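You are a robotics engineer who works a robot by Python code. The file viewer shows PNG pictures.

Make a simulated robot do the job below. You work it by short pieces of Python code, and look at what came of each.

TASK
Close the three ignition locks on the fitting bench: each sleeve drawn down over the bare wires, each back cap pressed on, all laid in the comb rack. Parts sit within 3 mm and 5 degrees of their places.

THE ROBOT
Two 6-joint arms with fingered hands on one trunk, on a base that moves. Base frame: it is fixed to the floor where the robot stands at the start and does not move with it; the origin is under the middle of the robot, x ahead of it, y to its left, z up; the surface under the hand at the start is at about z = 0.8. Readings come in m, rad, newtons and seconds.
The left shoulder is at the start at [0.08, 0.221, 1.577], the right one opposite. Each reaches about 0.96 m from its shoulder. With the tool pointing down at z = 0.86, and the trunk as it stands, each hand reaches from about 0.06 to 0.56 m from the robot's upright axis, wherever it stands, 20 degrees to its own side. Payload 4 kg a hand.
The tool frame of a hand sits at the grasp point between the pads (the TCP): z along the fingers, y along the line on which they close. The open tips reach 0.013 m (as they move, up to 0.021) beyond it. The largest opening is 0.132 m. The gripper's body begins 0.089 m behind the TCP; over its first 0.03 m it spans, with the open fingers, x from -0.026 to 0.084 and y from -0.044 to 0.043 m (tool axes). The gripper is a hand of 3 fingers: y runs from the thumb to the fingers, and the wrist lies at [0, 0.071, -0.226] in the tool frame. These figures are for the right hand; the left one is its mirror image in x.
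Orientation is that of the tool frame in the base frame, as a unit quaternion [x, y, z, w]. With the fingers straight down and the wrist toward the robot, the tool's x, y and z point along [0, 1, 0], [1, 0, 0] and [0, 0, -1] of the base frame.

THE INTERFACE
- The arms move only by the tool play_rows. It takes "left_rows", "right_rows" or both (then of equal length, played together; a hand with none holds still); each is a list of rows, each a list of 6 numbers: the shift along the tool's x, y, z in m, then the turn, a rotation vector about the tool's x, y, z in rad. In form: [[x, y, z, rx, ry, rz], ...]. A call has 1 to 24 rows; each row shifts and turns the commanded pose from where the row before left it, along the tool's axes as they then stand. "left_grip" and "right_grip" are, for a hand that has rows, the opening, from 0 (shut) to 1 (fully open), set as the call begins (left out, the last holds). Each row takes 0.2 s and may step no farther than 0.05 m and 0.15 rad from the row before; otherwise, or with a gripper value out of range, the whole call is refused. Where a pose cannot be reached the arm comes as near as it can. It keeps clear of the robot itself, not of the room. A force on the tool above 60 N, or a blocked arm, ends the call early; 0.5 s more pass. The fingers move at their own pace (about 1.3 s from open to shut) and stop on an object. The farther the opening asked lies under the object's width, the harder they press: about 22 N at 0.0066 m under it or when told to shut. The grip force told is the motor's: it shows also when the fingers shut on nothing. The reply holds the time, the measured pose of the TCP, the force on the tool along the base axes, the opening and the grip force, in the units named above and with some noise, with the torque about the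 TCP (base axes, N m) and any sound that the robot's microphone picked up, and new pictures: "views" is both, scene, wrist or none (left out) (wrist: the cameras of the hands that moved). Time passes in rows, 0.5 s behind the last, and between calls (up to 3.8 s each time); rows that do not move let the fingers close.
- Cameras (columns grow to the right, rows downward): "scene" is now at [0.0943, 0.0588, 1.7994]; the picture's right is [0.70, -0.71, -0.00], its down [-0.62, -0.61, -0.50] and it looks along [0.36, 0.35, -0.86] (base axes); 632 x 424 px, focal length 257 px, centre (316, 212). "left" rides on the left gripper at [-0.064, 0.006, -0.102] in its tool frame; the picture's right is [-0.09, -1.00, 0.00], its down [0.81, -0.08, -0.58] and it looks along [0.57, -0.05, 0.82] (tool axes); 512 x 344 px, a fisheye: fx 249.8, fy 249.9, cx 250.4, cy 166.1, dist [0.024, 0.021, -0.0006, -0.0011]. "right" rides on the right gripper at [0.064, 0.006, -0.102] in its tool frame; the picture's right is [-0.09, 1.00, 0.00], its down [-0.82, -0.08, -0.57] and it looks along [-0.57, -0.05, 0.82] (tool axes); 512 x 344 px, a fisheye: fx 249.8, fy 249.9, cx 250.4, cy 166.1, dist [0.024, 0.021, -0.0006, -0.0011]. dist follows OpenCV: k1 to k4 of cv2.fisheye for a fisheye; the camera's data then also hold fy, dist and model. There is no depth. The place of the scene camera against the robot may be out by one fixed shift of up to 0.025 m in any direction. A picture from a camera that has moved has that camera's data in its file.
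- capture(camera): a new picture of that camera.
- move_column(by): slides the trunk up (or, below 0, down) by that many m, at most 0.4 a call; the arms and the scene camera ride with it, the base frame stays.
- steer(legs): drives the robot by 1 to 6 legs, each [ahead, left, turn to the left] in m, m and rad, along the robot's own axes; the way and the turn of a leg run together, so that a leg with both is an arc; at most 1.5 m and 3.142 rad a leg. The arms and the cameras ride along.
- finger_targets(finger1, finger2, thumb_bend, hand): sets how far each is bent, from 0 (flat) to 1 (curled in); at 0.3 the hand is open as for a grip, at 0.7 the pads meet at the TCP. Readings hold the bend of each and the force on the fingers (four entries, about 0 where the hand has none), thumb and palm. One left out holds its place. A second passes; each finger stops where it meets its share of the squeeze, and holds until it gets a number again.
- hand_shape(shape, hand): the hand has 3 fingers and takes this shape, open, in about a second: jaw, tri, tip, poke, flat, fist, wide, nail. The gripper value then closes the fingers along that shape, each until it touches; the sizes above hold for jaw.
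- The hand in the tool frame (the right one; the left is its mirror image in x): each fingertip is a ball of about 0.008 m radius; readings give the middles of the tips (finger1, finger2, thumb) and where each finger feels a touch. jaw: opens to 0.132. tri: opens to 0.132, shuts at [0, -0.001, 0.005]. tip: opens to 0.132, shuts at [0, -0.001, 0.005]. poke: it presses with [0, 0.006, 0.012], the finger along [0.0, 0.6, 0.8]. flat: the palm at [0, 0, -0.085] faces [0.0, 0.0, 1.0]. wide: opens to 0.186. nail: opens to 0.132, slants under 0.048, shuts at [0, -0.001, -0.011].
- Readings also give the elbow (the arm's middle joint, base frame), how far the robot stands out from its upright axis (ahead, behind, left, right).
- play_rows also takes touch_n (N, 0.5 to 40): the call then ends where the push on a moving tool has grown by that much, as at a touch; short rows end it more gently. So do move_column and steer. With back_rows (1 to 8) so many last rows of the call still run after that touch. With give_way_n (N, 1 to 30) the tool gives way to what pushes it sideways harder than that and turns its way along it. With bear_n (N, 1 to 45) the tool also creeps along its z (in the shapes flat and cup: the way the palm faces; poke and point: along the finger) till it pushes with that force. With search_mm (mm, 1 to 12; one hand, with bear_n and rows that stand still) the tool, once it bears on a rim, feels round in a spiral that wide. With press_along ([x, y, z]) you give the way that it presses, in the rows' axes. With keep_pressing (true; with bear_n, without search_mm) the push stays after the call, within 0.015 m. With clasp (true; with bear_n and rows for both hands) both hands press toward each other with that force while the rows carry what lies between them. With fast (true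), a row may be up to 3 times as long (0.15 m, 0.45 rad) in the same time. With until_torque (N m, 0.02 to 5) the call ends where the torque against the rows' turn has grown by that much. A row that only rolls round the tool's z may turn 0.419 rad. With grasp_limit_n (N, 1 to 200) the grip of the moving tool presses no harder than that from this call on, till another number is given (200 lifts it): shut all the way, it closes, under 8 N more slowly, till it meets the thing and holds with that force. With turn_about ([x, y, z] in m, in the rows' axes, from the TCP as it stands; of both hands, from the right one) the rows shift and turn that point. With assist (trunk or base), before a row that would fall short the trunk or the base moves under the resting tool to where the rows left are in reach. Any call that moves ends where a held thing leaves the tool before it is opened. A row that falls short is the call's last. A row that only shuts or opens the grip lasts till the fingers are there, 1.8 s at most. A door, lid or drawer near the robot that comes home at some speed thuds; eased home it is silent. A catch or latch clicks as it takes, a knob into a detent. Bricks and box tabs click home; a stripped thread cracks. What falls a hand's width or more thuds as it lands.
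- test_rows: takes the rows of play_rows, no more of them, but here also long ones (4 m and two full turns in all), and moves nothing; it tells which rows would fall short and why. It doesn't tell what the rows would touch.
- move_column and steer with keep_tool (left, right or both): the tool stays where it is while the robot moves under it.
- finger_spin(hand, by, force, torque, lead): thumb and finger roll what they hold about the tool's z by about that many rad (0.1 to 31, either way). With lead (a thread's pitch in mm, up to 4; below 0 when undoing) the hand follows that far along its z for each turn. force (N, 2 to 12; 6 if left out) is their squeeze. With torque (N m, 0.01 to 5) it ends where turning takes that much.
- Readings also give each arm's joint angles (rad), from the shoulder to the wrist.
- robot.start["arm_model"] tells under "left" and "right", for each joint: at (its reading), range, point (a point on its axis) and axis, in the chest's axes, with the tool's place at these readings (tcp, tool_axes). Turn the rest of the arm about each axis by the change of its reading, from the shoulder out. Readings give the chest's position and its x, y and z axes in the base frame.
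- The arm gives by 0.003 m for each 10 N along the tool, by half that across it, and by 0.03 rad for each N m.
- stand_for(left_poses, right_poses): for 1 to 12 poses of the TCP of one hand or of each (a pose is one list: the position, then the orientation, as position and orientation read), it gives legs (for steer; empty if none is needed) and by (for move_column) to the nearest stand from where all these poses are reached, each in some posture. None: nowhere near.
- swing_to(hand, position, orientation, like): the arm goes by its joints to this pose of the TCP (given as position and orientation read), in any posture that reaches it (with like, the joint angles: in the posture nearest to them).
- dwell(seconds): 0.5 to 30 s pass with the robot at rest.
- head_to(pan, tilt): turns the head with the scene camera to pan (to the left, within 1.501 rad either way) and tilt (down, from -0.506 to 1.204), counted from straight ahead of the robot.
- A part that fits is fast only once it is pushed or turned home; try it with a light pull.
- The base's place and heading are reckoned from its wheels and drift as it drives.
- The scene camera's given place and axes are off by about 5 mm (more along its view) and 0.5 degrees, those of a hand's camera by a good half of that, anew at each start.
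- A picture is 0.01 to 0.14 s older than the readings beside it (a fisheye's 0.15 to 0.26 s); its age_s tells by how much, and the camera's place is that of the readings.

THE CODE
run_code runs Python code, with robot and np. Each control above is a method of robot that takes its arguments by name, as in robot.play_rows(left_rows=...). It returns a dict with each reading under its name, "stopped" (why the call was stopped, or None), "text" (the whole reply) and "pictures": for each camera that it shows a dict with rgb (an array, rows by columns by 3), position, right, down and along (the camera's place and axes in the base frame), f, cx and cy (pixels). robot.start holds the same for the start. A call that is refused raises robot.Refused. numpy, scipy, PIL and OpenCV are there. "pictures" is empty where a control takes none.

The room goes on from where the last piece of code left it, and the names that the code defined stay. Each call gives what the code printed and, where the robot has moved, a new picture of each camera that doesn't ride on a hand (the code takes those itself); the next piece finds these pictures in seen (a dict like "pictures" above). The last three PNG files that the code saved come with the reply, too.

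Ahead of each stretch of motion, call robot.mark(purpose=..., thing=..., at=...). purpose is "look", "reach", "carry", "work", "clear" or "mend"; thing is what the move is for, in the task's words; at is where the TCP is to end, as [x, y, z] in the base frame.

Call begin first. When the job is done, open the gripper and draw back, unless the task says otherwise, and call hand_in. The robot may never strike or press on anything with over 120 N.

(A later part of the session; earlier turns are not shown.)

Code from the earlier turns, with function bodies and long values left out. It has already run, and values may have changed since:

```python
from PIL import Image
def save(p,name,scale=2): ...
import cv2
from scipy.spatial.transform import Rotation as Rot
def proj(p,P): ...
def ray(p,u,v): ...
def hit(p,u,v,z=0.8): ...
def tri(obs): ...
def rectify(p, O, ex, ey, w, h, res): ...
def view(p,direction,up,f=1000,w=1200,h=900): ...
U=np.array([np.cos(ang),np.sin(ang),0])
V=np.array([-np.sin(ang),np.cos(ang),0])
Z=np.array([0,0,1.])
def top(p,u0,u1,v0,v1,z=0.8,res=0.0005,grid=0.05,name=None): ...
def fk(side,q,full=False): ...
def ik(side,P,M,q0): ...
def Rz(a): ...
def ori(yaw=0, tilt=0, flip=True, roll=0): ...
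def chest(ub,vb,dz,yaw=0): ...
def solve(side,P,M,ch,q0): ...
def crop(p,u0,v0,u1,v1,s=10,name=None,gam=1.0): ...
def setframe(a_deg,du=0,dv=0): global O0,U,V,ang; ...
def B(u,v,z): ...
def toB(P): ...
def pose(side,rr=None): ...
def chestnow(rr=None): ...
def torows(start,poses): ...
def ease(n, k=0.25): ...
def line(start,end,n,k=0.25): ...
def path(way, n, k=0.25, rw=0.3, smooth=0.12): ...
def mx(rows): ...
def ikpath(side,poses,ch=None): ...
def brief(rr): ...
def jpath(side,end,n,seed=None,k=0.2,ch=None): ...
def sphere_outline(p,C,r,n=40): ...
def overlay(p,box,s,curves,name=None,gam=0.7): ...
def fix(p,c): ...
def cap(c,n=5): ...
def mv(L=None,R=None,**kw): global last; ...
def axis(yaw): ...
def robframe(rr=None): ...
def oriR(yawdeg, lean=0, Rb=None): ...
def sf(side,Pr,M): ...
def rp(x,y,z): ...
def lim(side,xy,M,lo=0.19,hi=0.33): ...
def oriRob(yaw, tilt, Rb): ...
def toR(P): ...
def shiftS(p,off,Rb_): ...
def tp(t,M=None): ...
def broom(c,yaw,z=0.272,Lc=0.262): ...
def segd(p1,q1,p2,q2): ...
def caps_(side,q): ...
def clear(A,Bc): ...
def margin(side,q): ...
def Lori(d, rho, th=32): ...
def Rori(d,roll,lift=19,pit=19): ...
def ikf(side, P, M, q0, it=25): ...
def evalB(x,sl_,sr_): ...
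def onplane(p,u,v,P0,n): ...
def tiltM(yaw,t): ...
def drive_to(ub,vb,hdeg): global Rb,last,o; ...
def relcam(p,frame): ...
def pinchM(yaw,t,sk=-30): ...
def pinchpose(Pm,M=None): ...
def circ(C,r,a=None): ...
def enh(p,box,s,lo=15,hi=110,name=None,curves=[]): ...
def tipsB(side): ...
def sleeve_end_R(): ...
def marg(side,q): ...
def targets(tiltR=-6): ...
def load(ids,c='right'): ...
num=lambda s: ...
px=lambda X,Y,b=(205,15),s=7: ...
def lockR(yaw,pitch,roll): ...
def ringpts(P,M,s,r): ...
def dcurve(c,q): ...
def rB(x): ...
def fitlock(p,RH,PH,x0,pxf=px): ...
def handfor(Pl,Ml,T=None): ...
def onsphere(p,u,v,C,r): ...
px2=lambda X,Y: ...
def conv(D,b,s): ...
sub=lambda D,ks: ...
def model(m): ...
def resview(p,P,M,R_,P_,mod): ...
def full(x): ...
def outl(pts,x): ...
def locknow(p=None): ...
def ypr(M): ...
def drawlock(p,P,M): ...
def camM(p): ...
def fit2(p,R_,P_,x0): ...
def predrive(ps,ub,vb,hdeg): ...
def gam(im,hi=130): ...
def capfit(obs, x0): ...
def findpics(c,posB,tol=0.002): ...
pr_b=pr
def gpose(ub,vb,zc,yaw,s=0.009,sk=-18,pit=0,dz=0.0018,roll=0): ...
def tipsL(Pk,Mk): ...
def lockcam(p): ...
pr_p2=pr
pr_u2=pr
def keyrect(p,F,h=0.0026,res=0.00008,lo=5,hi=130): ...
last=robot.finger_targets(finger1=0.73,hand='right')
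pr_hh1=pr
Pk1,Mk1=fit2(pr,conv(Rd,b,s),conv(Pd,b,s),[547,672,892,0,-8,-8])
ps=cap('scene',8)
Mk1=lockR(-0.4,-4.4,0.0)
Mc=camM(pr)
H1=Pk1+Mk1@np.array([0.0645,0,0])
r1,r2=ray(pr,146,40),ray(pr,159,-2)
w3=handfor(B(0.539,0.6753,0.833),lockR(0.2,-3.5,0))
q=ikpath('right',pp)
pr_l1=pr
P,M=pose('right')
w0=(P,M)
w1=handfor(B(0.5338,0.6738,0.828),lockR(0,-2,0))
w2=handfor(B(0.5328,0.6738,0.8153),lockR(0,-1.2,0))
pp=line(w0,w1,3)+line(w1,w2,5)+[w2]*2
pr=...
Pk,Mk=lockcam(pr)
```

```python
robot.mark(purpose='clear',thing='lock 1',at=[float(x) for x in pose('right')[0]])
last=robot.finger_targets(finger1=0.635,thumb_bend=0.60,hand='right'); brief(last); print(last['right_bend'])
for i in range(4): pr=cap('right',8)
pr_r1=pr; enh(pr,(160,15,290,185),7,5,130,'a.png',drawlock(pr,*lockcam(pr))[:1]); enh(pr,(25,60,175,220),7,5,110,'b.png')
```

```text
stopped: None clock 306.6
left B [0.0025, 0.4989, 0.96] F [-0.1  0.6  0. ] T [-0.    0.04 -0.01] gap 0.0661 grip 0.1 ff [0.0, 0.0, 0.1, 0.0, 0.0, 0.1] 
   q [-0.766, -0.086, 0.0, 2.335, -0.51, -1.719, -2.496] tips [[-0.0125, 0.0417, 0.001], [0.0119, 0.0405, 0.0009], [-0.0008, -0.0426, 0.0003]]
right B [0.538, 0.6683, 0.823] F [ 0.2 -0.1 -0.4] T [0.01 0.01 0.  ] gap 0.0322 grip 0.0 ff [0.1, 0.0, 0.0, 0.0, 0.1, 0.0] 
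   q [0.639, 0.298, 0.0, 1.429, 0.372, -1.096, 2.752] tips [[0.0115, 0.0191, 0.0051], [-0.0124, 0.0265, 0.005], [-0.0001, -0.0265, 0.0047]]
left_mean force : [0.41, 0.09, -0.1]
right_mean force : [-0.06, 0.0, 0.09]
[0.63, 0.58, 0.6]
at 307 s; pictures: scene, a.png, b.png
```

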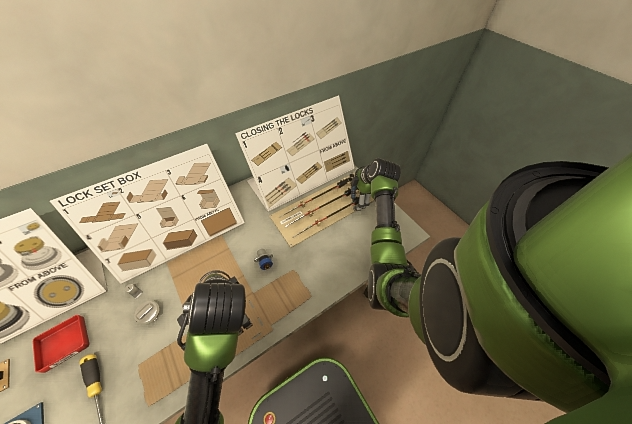

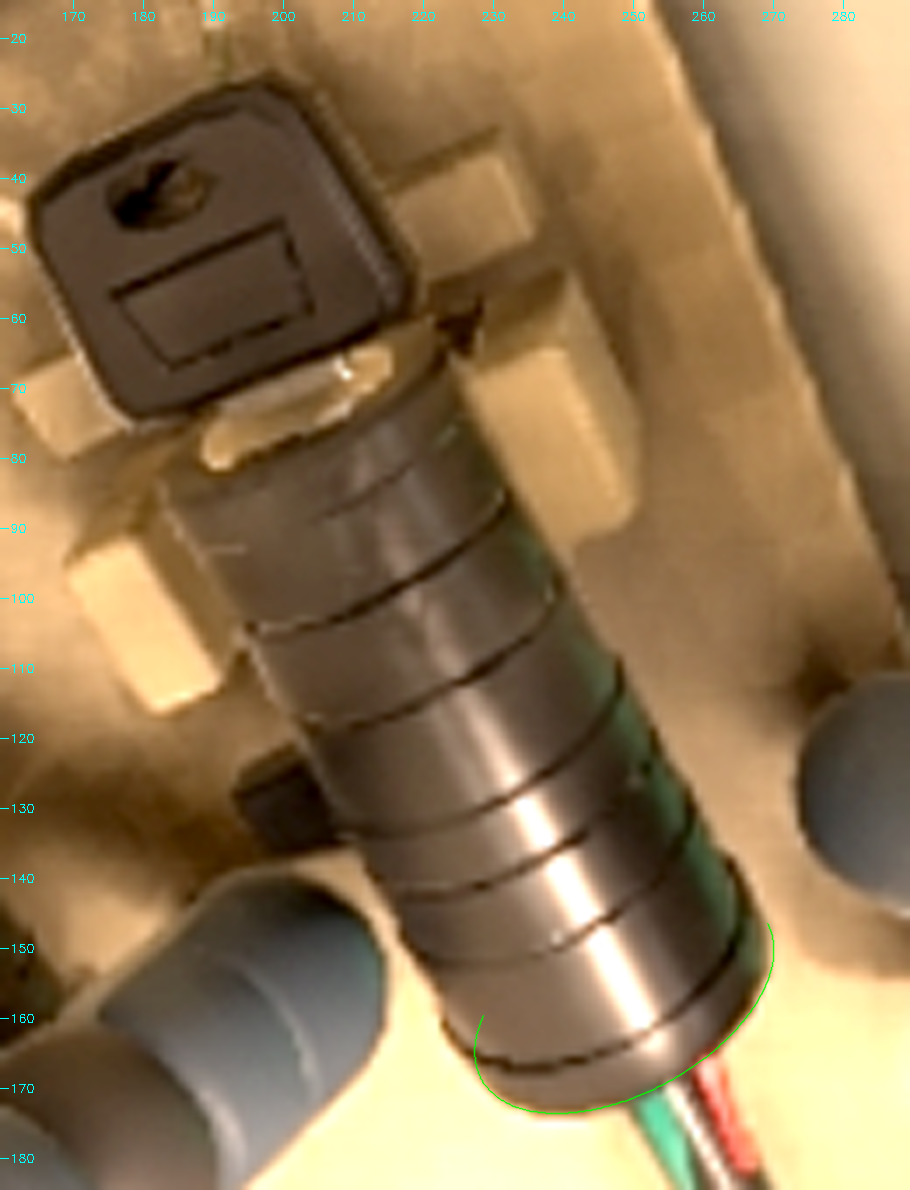

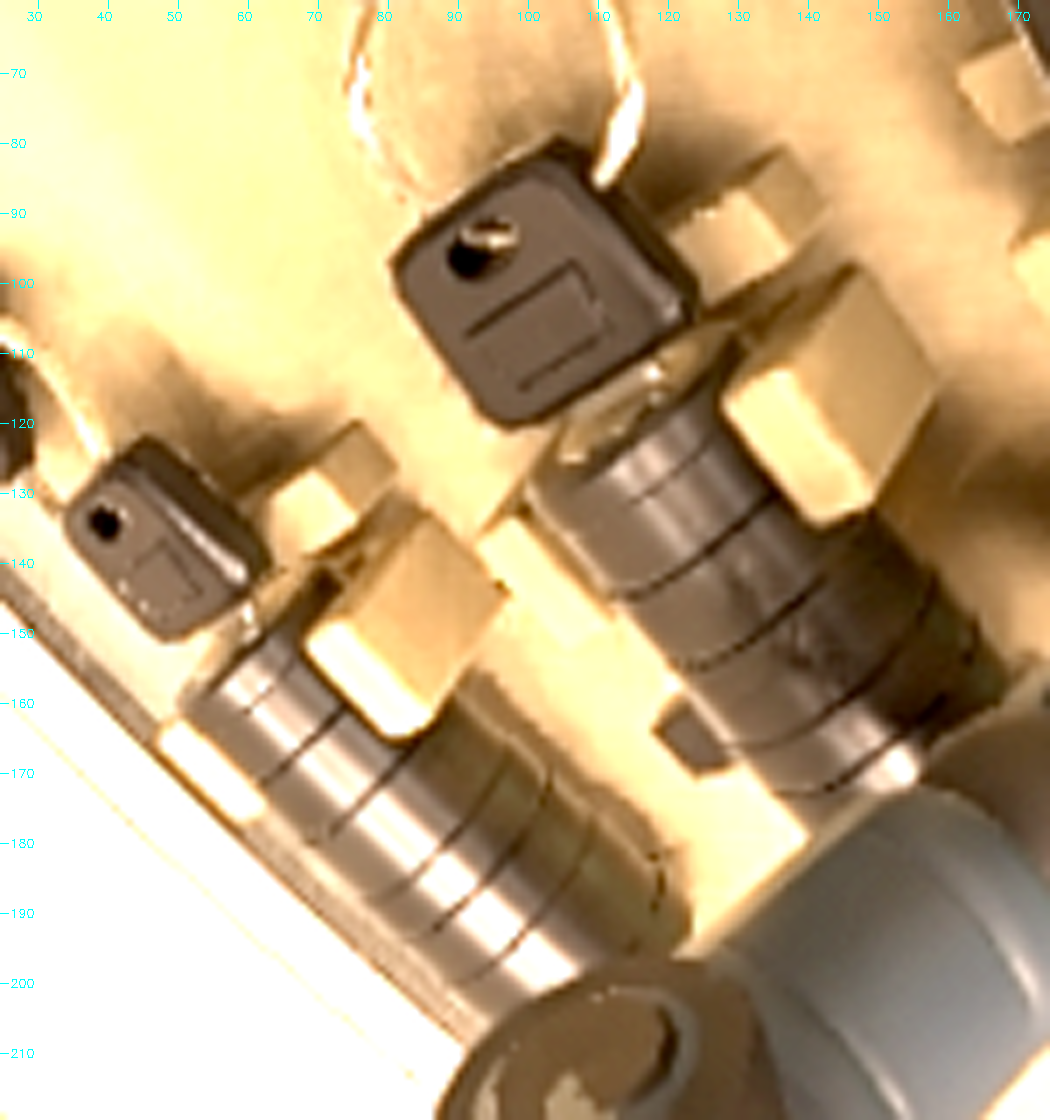

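```python
def sideview(p,v,z=0.815,u0=0.525,u1=0.612,half=0.024,res=0.0001,lo=5,hi=130):
    # picture on the plane through the lock's axis that faces the camera
    C=B(0.58,v,z); d=p['position']-C; d=d-(d@U)*U; d/=np.linalg.norm(d); e=np.cross(d,U)  # e ~ +V
    im=rectify(p,B(u0,v,z)+half*e,U,-e,u1-u0,2*half,res).astype(float)
    im=(255*np.clip((im-lo)/(hi-lo),0,1)).astype(np.uint8).copy()
    for k in range(-20,21,5):
        y=int((half-k*1e-3)/res); cv2.line(im,(0,y),(12,y),(0,255,255),1); cv2.putText(im,str(k),(14,y+4),0,0.4,(0,255,255),1)
    cv2.putText(im,'%.1f'%np.degrees(np.arctan2(d@V,d[2])),(60,20),0,0.6,(0,255,0),2)
    return im,e,d
A=[sideview(pr_hh1,0.7275)[0],sideview(pr_hh1,0.7795)[0]]
Bv=[sideview(pr_r1,0.7235)[0],sideview(pr_r1,0.7755)[0]]
Cv=[sideview(pr_u2,0.7235)[0],sideview(pr_u2,0.7755)[0]]
Image.fromarray(np.vstack(A)).save('a.png'); Image.fromarray(np.vstack(Bv)).save('b.png'); Image.fromarray(np.vstack(Cv)).save('c.png')
```

```text
at 307 s; pictures: a.png, b.png, c.png
```

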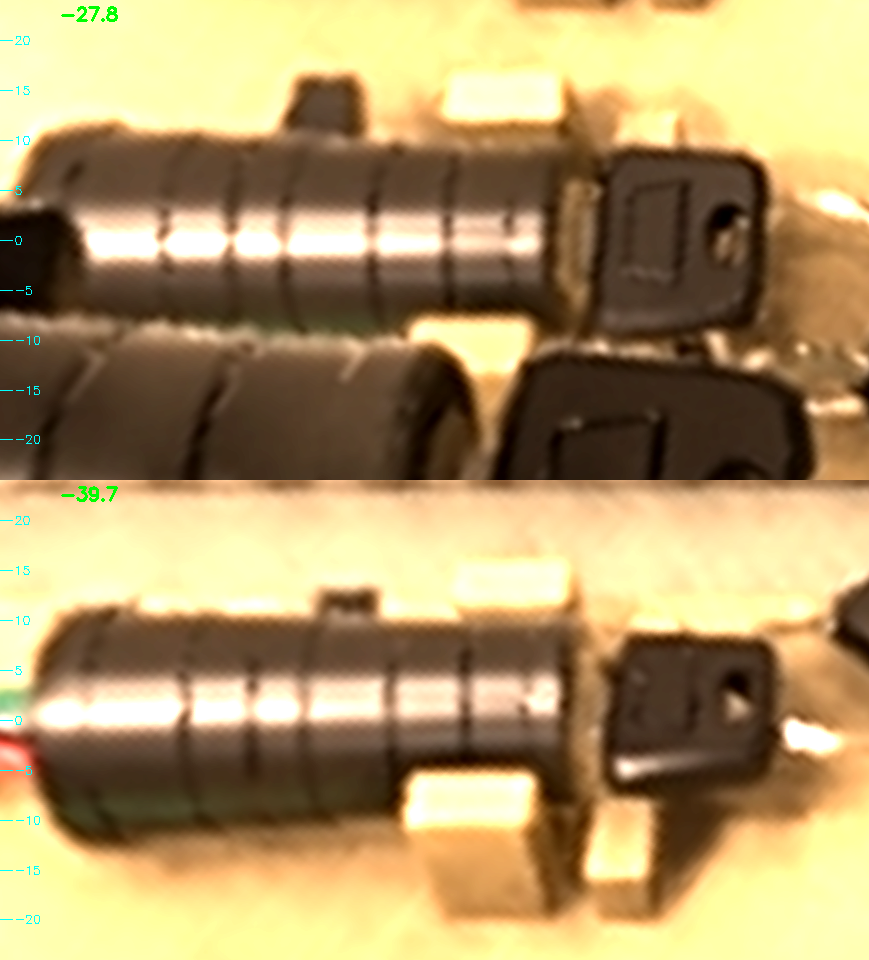

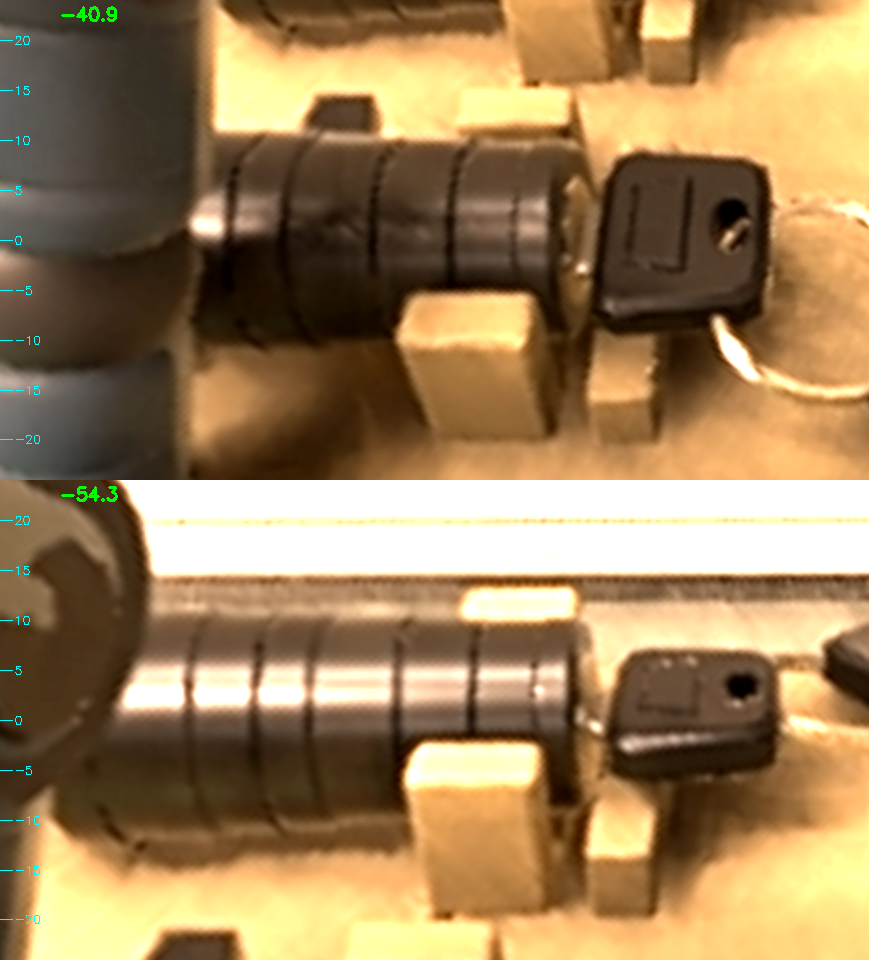

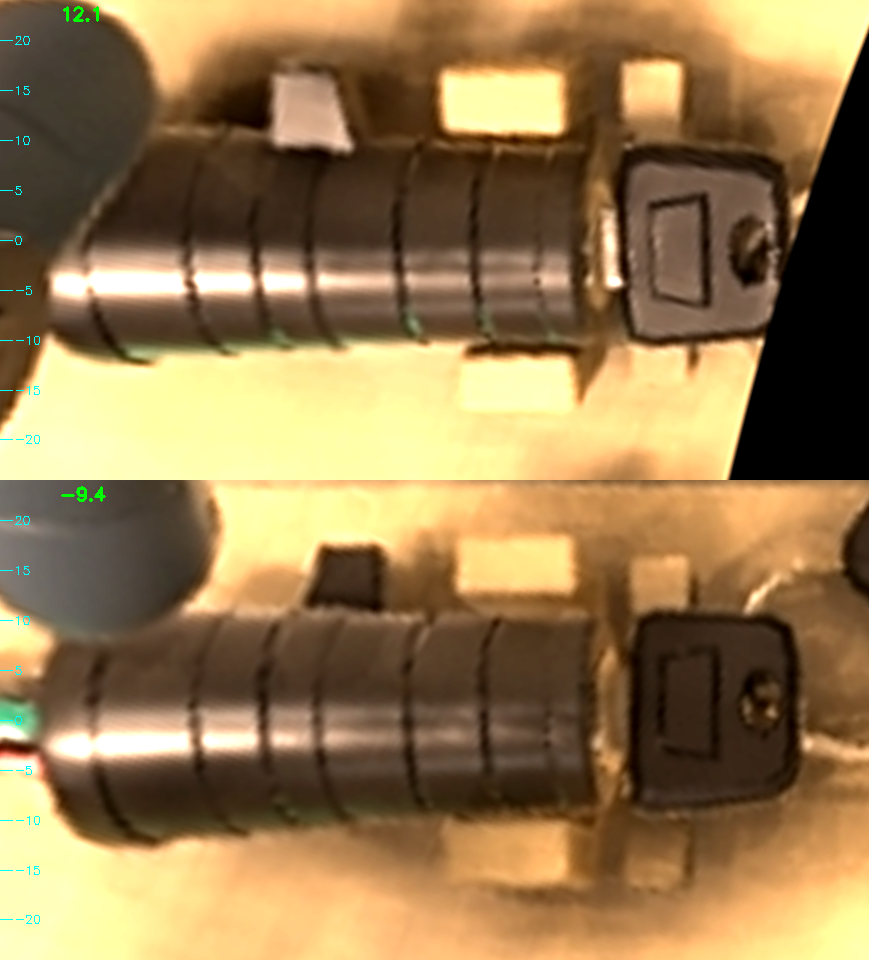

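```python
P,M=pose('right'); tt=np.array(last['right_fingertips'][2]); T0=P+M@tt; print(np.round(toB(T0),4))
MS=lockR(0,0,-12)@lockR(0,0,0).T@ori(-18,0)
def thumbpose(X,M=MS): return (X-M@tt,M)
w1=(P+0.024*Z,M); w2=thumbpose(B(0.545,0.706,0.85),Rot.from_matrix([M,MS]).mean().as_matrix()); w3=thumbpose(B(0.5455,0.7235,0.846))
pp=path([(P,M),w1,w2,w3],10,smooth=0.08); print(mx(torows((P,M),pp)),np.round(ikpath('right',pp)[-1],2))
for p_,m_ in pp: print([np.round(toB(p_+m_@np.array(t)),3).tolist() for t in last['right_fingertips']])
robot.mark(purpose='reach',thing='lock 3',at=[float(x) for x in w3[0]])
mv(R=pp); print(tipsB('right'))
for i in range(2): pr=cap('right',8)
pr_s3=pr; save(pr,'r.png',2); top(pr,0.52,0.66,0.64,0.80,0.82,0.00016,0.01,'b.png')
Image.fromarray(np.vstack([sideview(pr,0.7235)[0],sideview(pr,0.6715)[0]])).save('a.png')
```

```text
[0.5454 0.6938 0.8189]
(10, np.float64(0.0101), np.float64(0.045)) [ 0.5   0.5   0.    1.25  0.05 -1.25  2.89  0.  ]
[[0.543, 0.647, 0.821], [0.518, 0.647, 0.824], [0.545, 0.694, 0.824]]
[[0.543, 0.647, 0.831], [0.518, 0.647, 0.834], [0.545, 0.694, 0.834]]
[[0.543, 0.648, 0.841], [0.518, 0.648, 0.844], [0.545, 0.695, 0.843]]
[[0.542, 0.652, 0.846], [0.518, 0.652, 0.848], [0.545, 0.699, 0.846]]
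[[0.542, 0.656, 0.85], [0.517, 0.656, 0.852], [0.545, 0.703, 0.848]]
[[0.542, 0.66, 0.853], [0.517, 0.66, 0.854], [0.545, 0.707, 0.849]]
[[0.542, 0.665, 0.854], [0.517, 0.666, 0.855], [0.545, 0.712, 0.849]]
[[0.542, 0.671, 0.855], [0.517, 0.672, 0.855], [0.545, 0.718, 0.847]]
[[0.542, 0.675, 0.855], [0.517, 0.676, 0.855], [0.545, 0.722, 0.846]]
[[0.542, 0.677, 0.855], [0.517, 0.678, 0.855], [0.546, 0.724, 0.846]]
stopped: None clock 309.2
left B [0.0026, 0.4989, 0.9599] F [-0.3  0.2  0.3] T [0.02 0.03 0.03] gap 0.0661 grip 0.0 ff [0.0, 0.0, 0.0, 0.0, 0.1, 0.0] 
   q [-0.768, -0.087, 0.0, 2.337, -0.511, -1.719, -2.496] tips [[-0.0125, 0.0417, 0.001], [0.0119, 0.0405, 0.0009], [-0.0008, -0.0426, 0.0003]]
right B [0.5374, 0.7005, 0.8544] F [-0.5  0.3  0.7] T [-0.02  0.04 -0.01] gap 0.0311 grip 0.2 ff [0.0, 0.0, 0.0, 0.0, 0.0, 0.1] 
   q [0.497, 0.485, 0.0, 1.278, 0.058, -1.258, 2.897] tips [[0.0115, 0.0191, 0.0051], [-0.0124, 0.0265, 0.005], [0.0, -0.0264, 0.0049]]
right joints allow a turn about the tool's z of : [0.0, -1.745]
[[0.5423 0.6781 0.8539]
 [0.5173 0.6787 0.8539]
 [0.5458 0.724  0.8444]]
at 309 s; pictures: scene, r.png, b.png, a.png
```

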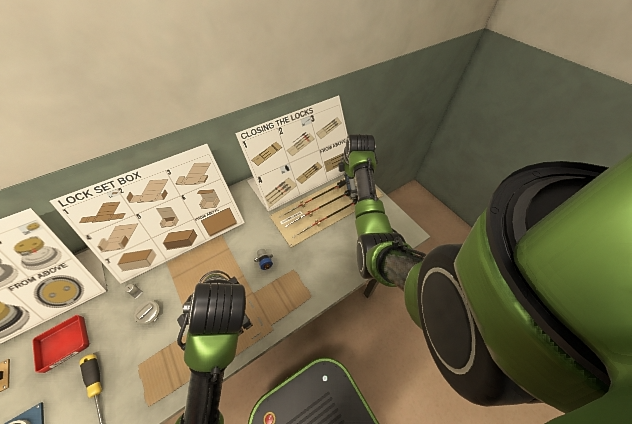

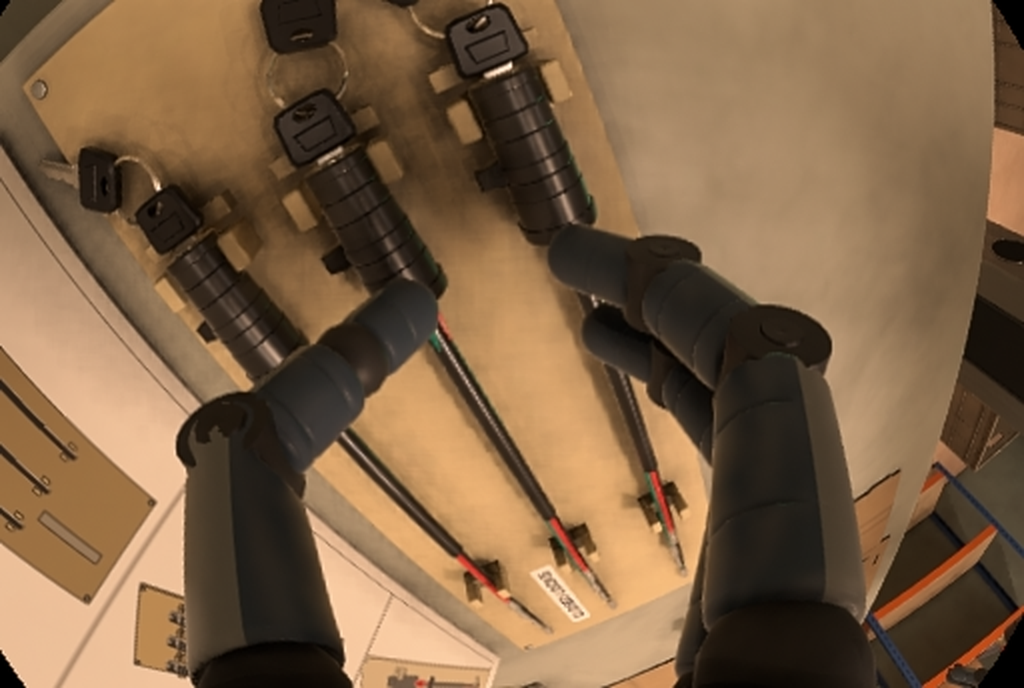

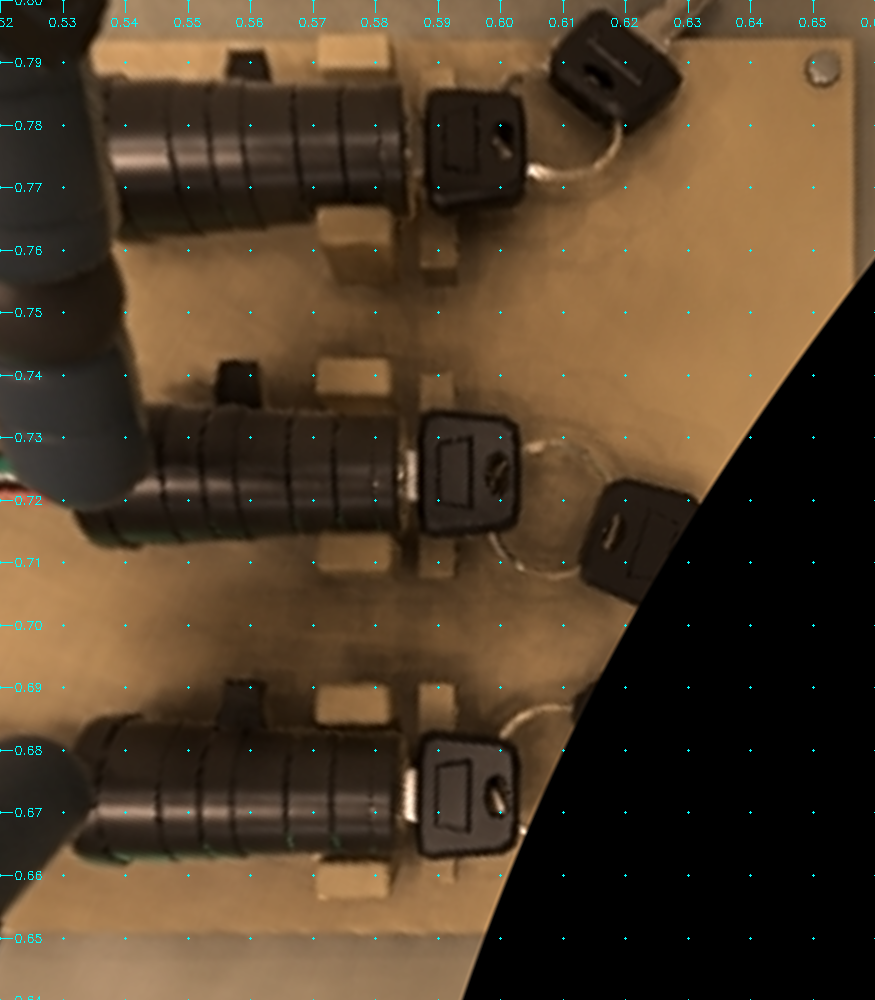

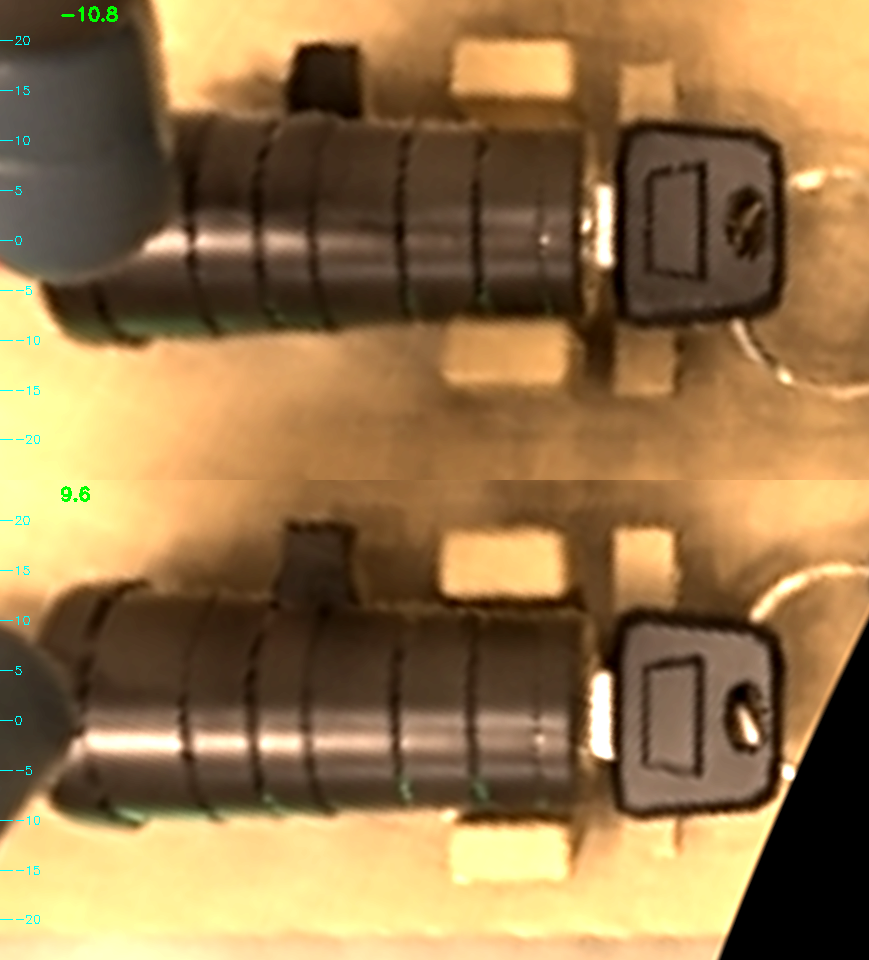

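```python
P,M=pose('right')
w1=(P+0.0013*V-0.005*Z,M); w2=(P+0.0013*V-0.0115*Z,M)
robot.mark(purpose='work',thing='lock 3',at=[float(x) for x in w2[0]])
pp=line((P,M),w1,2)+[(w1[0]+(w2[0]-w1[0])*k/6,M) for k in range(1,7)]
mv(R=pp,touch_n=1.5); print(tipsB('right'))
for i in range(2): pr=cap('right',8)
pr_t3=pr; Image.fromarray(np.vstack([sideview(pr,0.7248)[0],sideview(pr,0.6728)[0]])).save('a.png')
```

```text
stopped: stopped in row 7 (right hand): the force on the tool changed by as much as was asked; the commanded pose now lies on the row's line, as far along as the tool got clock 311.2
left B [0.0025, 0.4989, 0.9599] F [ 0.3 -0.1 -0.5] T [-0.01  0.03  0.  ] gap 0.0661 grip 0.1 ff [0.0, 0.0, 0.1, 0.0, 0.0, 0.0] 
   q [-0.768, -0.087, 0.0, 2.337, -0.51, -1.719, -2.496] tips [[-0.0125, 0.0417, 0.001], [0.0119, 0.0405, 0.0009], [-0.0008, -0.0426, 0.0003]]
right B [0.5363, 0.7026, 0.8472] F [-0.7 -0.6  0.8] T [0.07 0.03 0.01] gap 0.0311 grip 0.6 ff [0.0, 0.0, 0.0, 0.0, 0.9, 0.1] 
   q [0.497, 0.487, 0.0, 1.251, 0.058, -1.234, 2.897] tips [[0.0115, 0.0191, 0.0051], [-0.0124, 0.0265, 0.005], [0.0, -0.0264, 0.0049]]
right_touch : [None, None, [-0.0055, -0.0283, 0.0139]]
right joints allow a turn about the tool's z of : [0.0, -1.745]
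stopped in row 7 (right hand) : the force on the tool changed by as much as was asked; the commanded pose now lies on the row's line, as far along as the tool got
[[0.5412 0.6803 0.8466]
 [0.5162 0.6808 0.8467]
 [0.5445 0.7262 0.8373]]
at 311 s; pictures: scene, a.png
```

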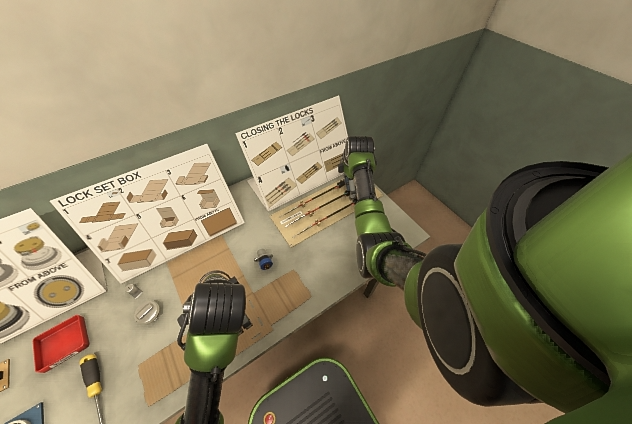

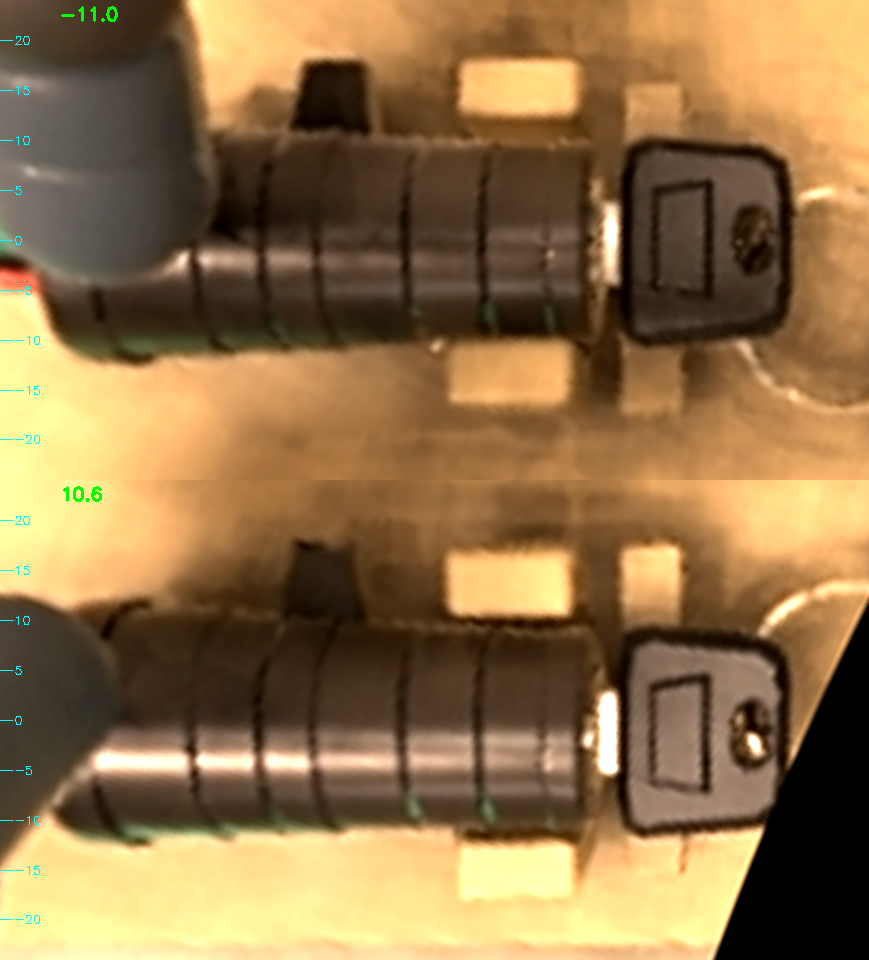

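```python
P,M=pose('right')
w=(P+0.002*V-0.0004*Z,M)
robot.mark(purpose='work',thing='lock 3',at=[float(x) for x in w[0]])
mv(R=[(P+0.0003*V-0.0004*Z,M),(P+0.001*V-0.0004*Z,M),(P+0.0017*V-0.0004*Z,M),w]); print(tipsB('right'))
for i in range(2): pr=cap('right',8)
pr_t3b=pr; Image.fromarray(np.vstack([sideview(pr_t3,0.7248)[0],sideview(pr,0.7248)[0]])).save('a.png')
Image.fromarray(np.hstack([enh(pr_t3,(120,30,230,160),5,5,130),enh(pr,(120,30,230,160),5,5,130)])).save('b.png')
```

```text
stopped: None clock 312.3
left B [0.0026, 0.4989, 0.96] F [-0.   0.8  0. ] T [-0.02 -0.02  0.01] gap 0.0661 grip 0.0 ff [0.0, 0.0, 0.1, 0.0, 0.0, 0.0] 
   q [-0.768, -0.087, 0.0, 2.337, -0.51, -1.719, -2.496] tips [[-0.0125, 0.0417, 0.001], [0.0119, 0.0405, 0.0009], [-0.0008, -0.0426, 0.0003]]
right B [0.5368, 0.7032, 0.8476] F [ 0.2 -0.9  1.3] T [0.03 0.01 0.07] gap 0.0312 grip 0.8 ff [0.0, 0.0, 0.0, 0.1, 1.1, 0.0] 
   q [0.494, 0.492, 0.0, 1.244, 0.056, -1.23, 2.899] tips [[0.0115, 0.0191, 0.0051], [-0.0124, 0.0265, 0.005], [0.0, -0.0264, 0.0049]]
right_touch : [None, None, [-0.0002, -0.0281, 0.0136]]
right joints allow a turn about the tool's z of : [0.0, -1.745]
[[0.5417 0.6809 0.847 ]
 [0.5167 0.6814 0.8471]
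 [0.5451 0.7268 0.8377]]
at 312 s; pictures: scene, a.png, b.png
```

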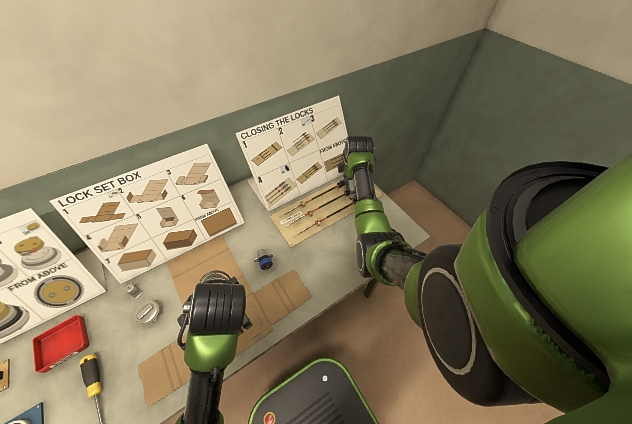

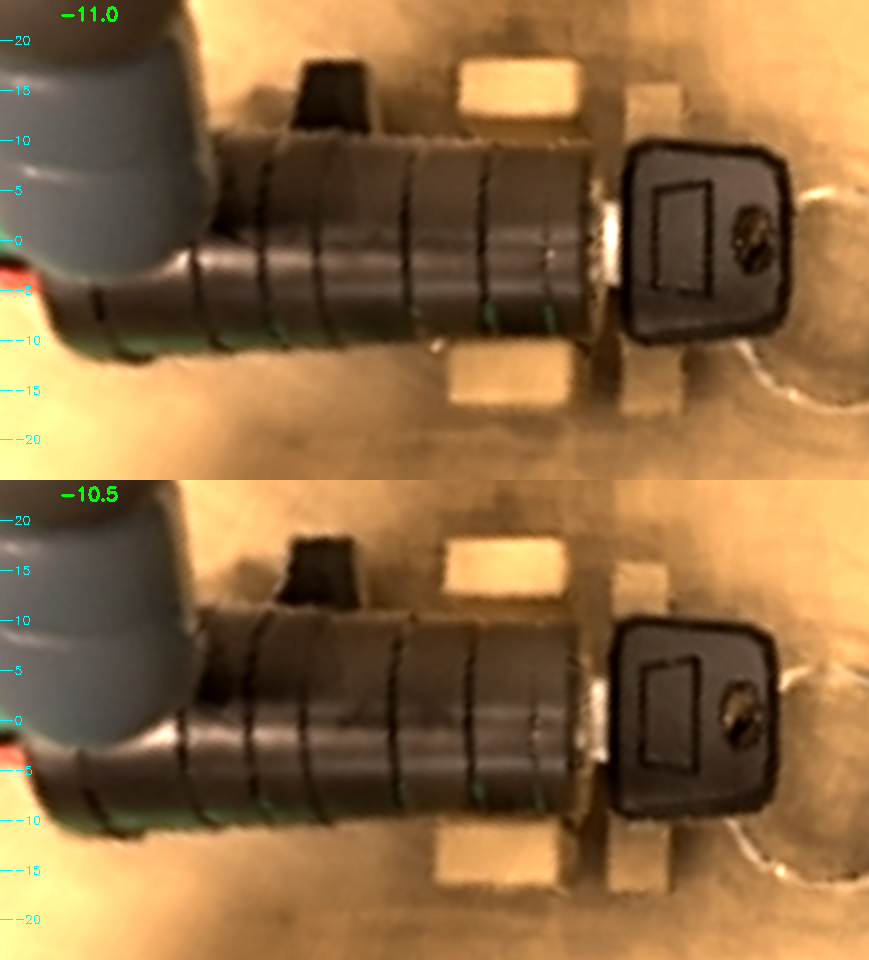

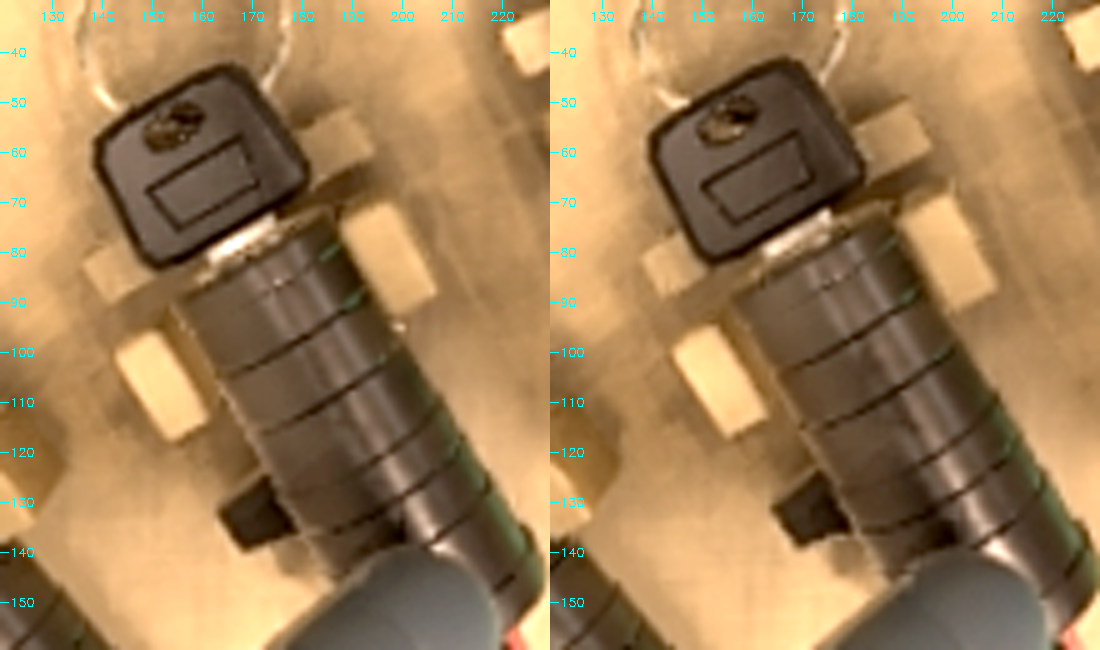

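```python
from scipy.ndimage import gaussian_filter1d
def svraw(p,v,z=0.815,u0=0.525,u1=0.612,half=0.024,res=0.0001):
    C=B(0.58,v,z); d=p['position']-C; d=d-(d@U)*U; d/=np.linalg.norm(d); e=np.cross(d,U)
    return rectify(p,B(u0,v,z)+half*e,U,-e,u1-u0,2*half,res).astype(float).mean(2),np.degrees(np.arctan2(d@V,d[2]))
def edge(prof,lo,hi,sgn,sig=3):
    g=sgn*gaussian_filter1d(prof,sig,order=1); i=lo+np.argmax(g[lo:hi]); a,b_,c=g[i-1:i+2]; return i+0.5*(a-c)/(a-2*b_+c)
def meas(p,v,du=0):
    im,th=svraw(p,v)
    # locate post in u
    pu0=edge(im[65:95].mean(0),410,490,1); pu1=edge(im[65:95].mean(0),540,610,-1); o=int((pu0+pu1)/2-518)
    pf=im[:,480+o:555+o].mean(1); pfo=edge(pf,30,85,1); pfi=edge(pf,90,135,-1); pno=edge(pf,380,430,-1)
    bp=im[:,385+o:435+o].mean(1); bf=edge(bp,110,165,-1); bn=edge(bp,320,375,1)
    lp=im[:,315+o:355+o].mean(1); lo_=edge(lp,35,90,-1)
    lu=im[int(lo_)+12:int(lo_)+30].mean(0); l0=edge(lu,270+o,330+o,-1); l1=edge(lu,340+o,400+o,1)
    rp=-im[215:255].mean(0); rg=[x0+o+np.argmax(gaussian_filter1d(rp,3)[x0+o:x1+o]-gaussian_filter1d(rp,15)[x0+o:x1+o]) for x0,x1 in [(240,290),(295,345),(385,430),(460,505)]]
    return dict(th=round(th,1),barrel=round(((pfo+pno)/2-(bf+bn)/2)*0.1,2),bw=round((bn-bf)*0.1,2),lugout=round(((bf+bn)/2-lo_)*0.1,2),lugu=round(((l0+l1)/2-np.mean(rg))*0.1,2),ringu=round((np.mean(rg)-(pu0+pu1)/2)*0.1,2))
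for nm,p_ in [('hover',pr_s3),('touch',pr_t3),('after',pr_t3b)]: print(nm,meas(p_,0.7248))
for i in range(3): print('again',meas(cap('right',8),0.7248))
```

```text
hover {'th': np.float64(-11.3), 'barrel': np.float64(-1.42), 'bw': np.float64(19.39), 'lugout': np.float64(18.36), 'lugu': np.float64(-3.4), 'ringu': np.float64(-15.18)}
touch {'th': np.float64(-11.0), 'barrel': np.float64(-1.35), 'bw': np.float64(19.5), 'lugout': np.float64(18.53), 'lugu': np.float64(-3.25), 'ringu': np.float64(-15.23)}
after {'th': np.float64(-10.5), 'barrel': np.float64(-0.82), 'bw': np.float64(19.78), 'lugout': np.float64(18.24), 'lugu': np.float64(-3.13), 'ringu': np.float64(-15.27)}
again {'th': np.float64(-10.5), 'barrel': np.float64(-0.82), 'bw': np.float64(19.76), 'lugout': np.float64(18.23), 'lugu': np.float64(-3.12), 'ringu': np.float64(-15.28)}
again {'th': np.float64(-10.5), 'barrel': np.float64(-0.84), 'bw': np.float64(19.76), 'lugout': np.float64(18.24), 'lugu': np.float64(-3.12), 'ringu': np.float64(-15.28)}
again {'th': np.float64(-10.5), 'barrel': np.float64(-0.83), 'bw': np.float64(19.78), 'lugout': np.float64(18.24), 'lugu': np.float64(-3.12), 'ringu': np.float64(-15.28)}
at 312 s; pictures: none, as the robot has not moved
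```

```python
P,M=pose('right'); tt=np.array(last['right_fingertips'][2])
w1=(P+0.0011*V,M)
mv(R=[(P+0.0006*V,M),w1,w1])
for i in range(2): pr=cap('right',8)
print(meas(pr,0.7248)); pr_t3c=pr
P,M=pose('right')
w3=thumbpose(B(0.547,0.7792,0.8445),M)
pp=path([(P,M),(P+0.011*Z,M),(w3[0]+0.004*Z-0.01*V,M),w3],8,smooth=0.06)
print([np.round(toB(p_+m_@tt),3).tolist() for p_,m_ in pp], np.round(ikpath('right',pp)[-1],2))
robot.mark(purpose='reach',thing='lock 2',at=[float(x) for x in w3[0]])
mv(R=pp); print(tipsB('right'))
for i in range(2): pr=cap('right',8)
pr_s2=pr; Image.fromarray(np.vstack([sideview(pr,0.777)[0],sideview(pr,0.7252)[0]])).save('a.png'); print(meas(pr,0.777)); save(pr,'r.png',2)
```

```text
stopped: None clock 313.5
left B [0.0026, 0.4989, 0.9599] F [-0.1  0.  -0.1] T [ 0.01  0.02 -0.03] gap 0.0661 grip 0.1 ff [0.0, 0.1, 0.0, 0.0, 0.1, 0.0] 
   q [-0.768, -0.087, 0.0, 2.337, -0.51, -1.719, -2.496] tips [[-0.0125, 0.0417, 0.001], [0.0119, 0.0405, 0.0009], [-0.0008, -0.0426, 0.0003]]
right B [0.5364, 0.7047, 0.8468] F [-0.2  0.1  1. ] T [ 0.01 -0.02  0.  ] gap 0.0328 grip 0.1 ff [0.1, 0.0, 0.0, 0.0, 0.4, 0.0] 
   q [0.494, 0.494, 0.0, 1.239, 0.056, -1.227, 2.899] tips [[0.0115, 0.0191, 0.0051], [-0.0124, 0.0265, 0.005], [-0.0005, -0.027, 0.0028]]
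right_touch : [None, None, [0.0044, -0.0293, 0.0131]]
right joints allow a turn about the tool's z of : [0.0, -1.745]
{'th': np.float64(-10.3), 'barrel': np.float64(0.2), 'bw': np.float64(19.5), 'lugout': np.float64(17.83), 'lugu': np.float64(-2.82), 'ringu': np.float64(-15.02)}
[[0.545, 0.728, 0.841], [0.545, 0.73, 0.847], [0.545, 0.739, 0.848], [0.546, 0.749, 0.848], [0.546, 0.758, 0.848], [0.547, 0.768, 0.848], [0.547, 0.776, 0.846], [0.547, 0.779, 0.844]] [ 0.45  0.67  0.    0.96  0.03 -1.13  2.94  0.  ]
stopped: None clock 315.6
left B [0.0026, 0.4989, 0.96] F [0.2 0.1 0.4] T [-0.01 -0.01  0.  ] gap 0.0661 grip 0.0 ff [0.1, 0.1, 0.1, 0.0, 0.0, 0.0] 
   q [-0.768, -0.087, 0.0, 2.337, -0.511, -1.719, -2.496] tips [[-0.0125, 0.0417, 0.001], [0.0119, 0.0405, 0.0009], [-0.0008, -0.0426, 0.0003]]
right B [0.5394, 0.7562, 0.8543] F [ 0.2 -0.8 -0.6] T [ 0.01 -0.   -0.01] gap 0.0311 grip 0.1 ff [0.0, 0.0, 0.1, 0.0, 0.0, 0.0] 
   q [0.454, 0.648, 0.0, 1.004, 0.035, -1.147, 2.939] tips [[0.0115, 0.0191, 0.0051], [-0.0124, 0.0265, 0.005], [-0.0004, -0.0255, 0.0043]]
right joints allow a turn about the tool's z of : [0.0, -1.047]
[[0.5444 0.7339 0.8538]
 [0.5193 0.7344 0.8538]
 [0.547  0.7792 0.8451]]
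{'th': np.float64(-9.8), 'barrel': np.float64(-1.13), 'bw': np.float64(19.42), 'lugout': np.float64(17.26), 'lugu': np.float64(-3.16), 'ringu': np.float64(-13.98)}
at 316 s; pictures: scene, a.png, r.png
```

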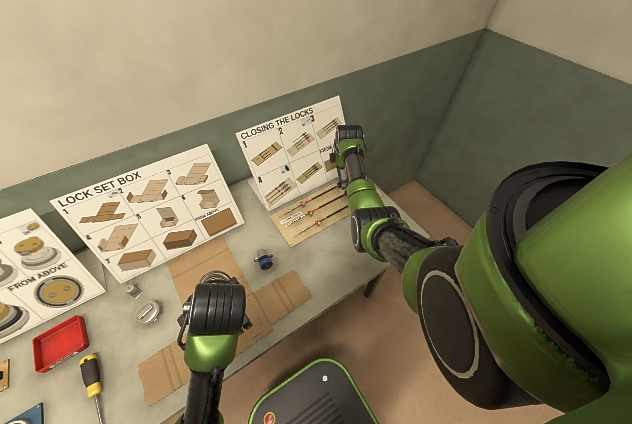

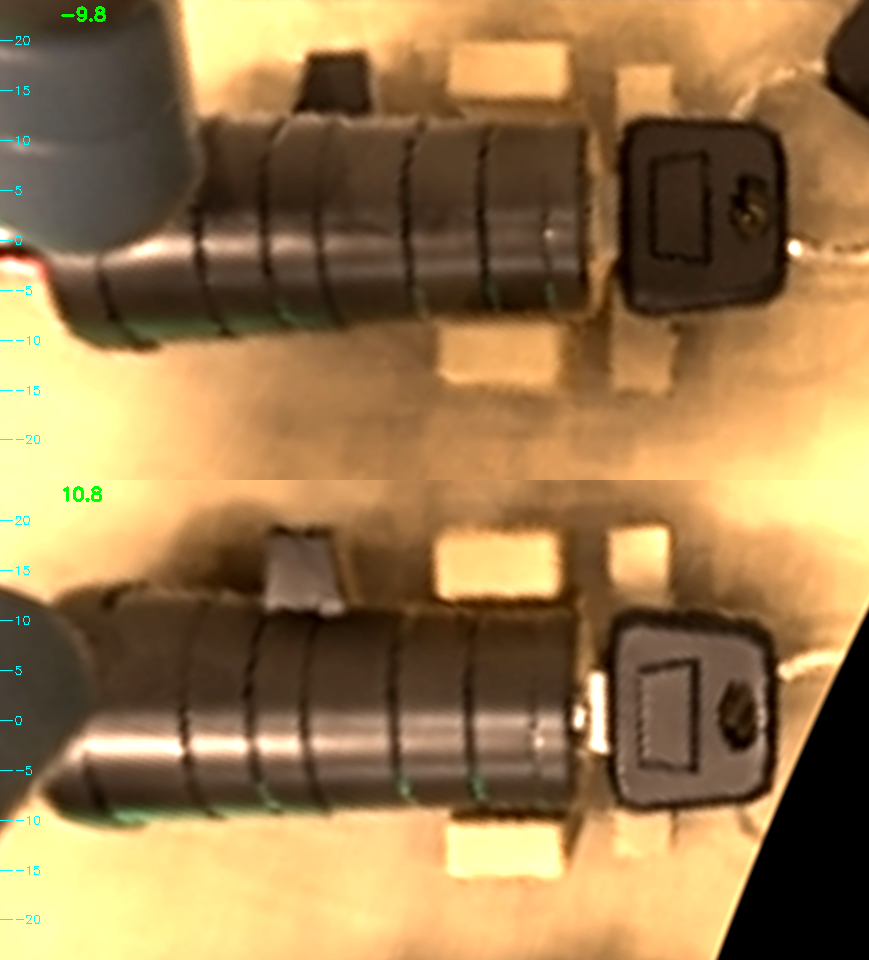

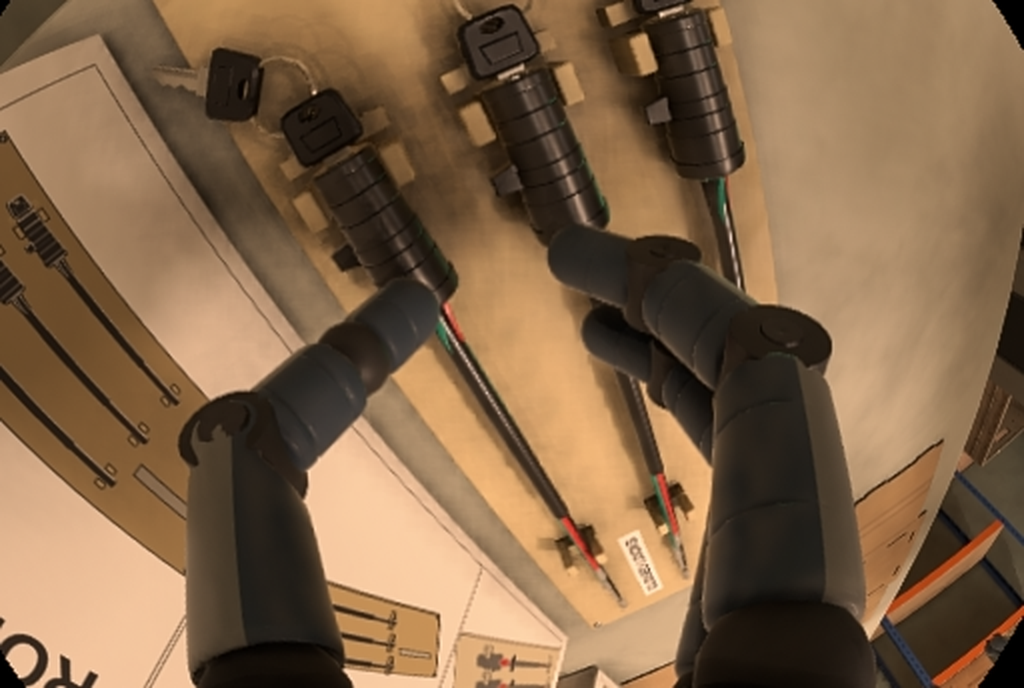

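```python
def strip(p,v,lab):
    im=sideview(p,v,u0=0.535,u1=0.61,half=0.021,res=0.00015,lo=5,hi=170)[0]; cv2.putText(im,lab,(150,20),0,0.6,(255,0,0),2); return im
rows_=[[strip(pr_b,0.725,'L3 pr_b'),strip(pr_l1,0.778,'L2 l1')],[strip(pr_r1,0.7235,'L3 r1'),strip(pr_hh1,0.7795,'L2 hh1')],[strip(pr_l1,0.7258,'L3 l1'),strip(pr_t3,0.777,'L2 t3')],[strip(pr_s3,0.7252,'L3 s3'),strip(pr_s2,0.7785,'L2 s2')]]
Image.fromarray(np.vstack([np.hstack(r) for r in rows_])).save('a.png')
rows_=[[strip(pr_u2,0.7235,'L3 before'),strip(pr_s2,0.7262,'L3 now')],[strip(pr_s3,0.6728,'L1 s3'),strip(pr_s2,0.674,'L1 s2')],[strip(pr_p2,0.7242,'L3 before'),strip(pr_r1,0.6715,'L1 r1')],[strip(pr_t3,0.7248,'L3 before'),strip(pr_t3c,0.7255,'L3 after')]]
Image.fromarray(np.vstack([np.hstack(r) for r in rows_])).save('b.png')
```

```text
at 316 s; pictures: a.png, b.png
```

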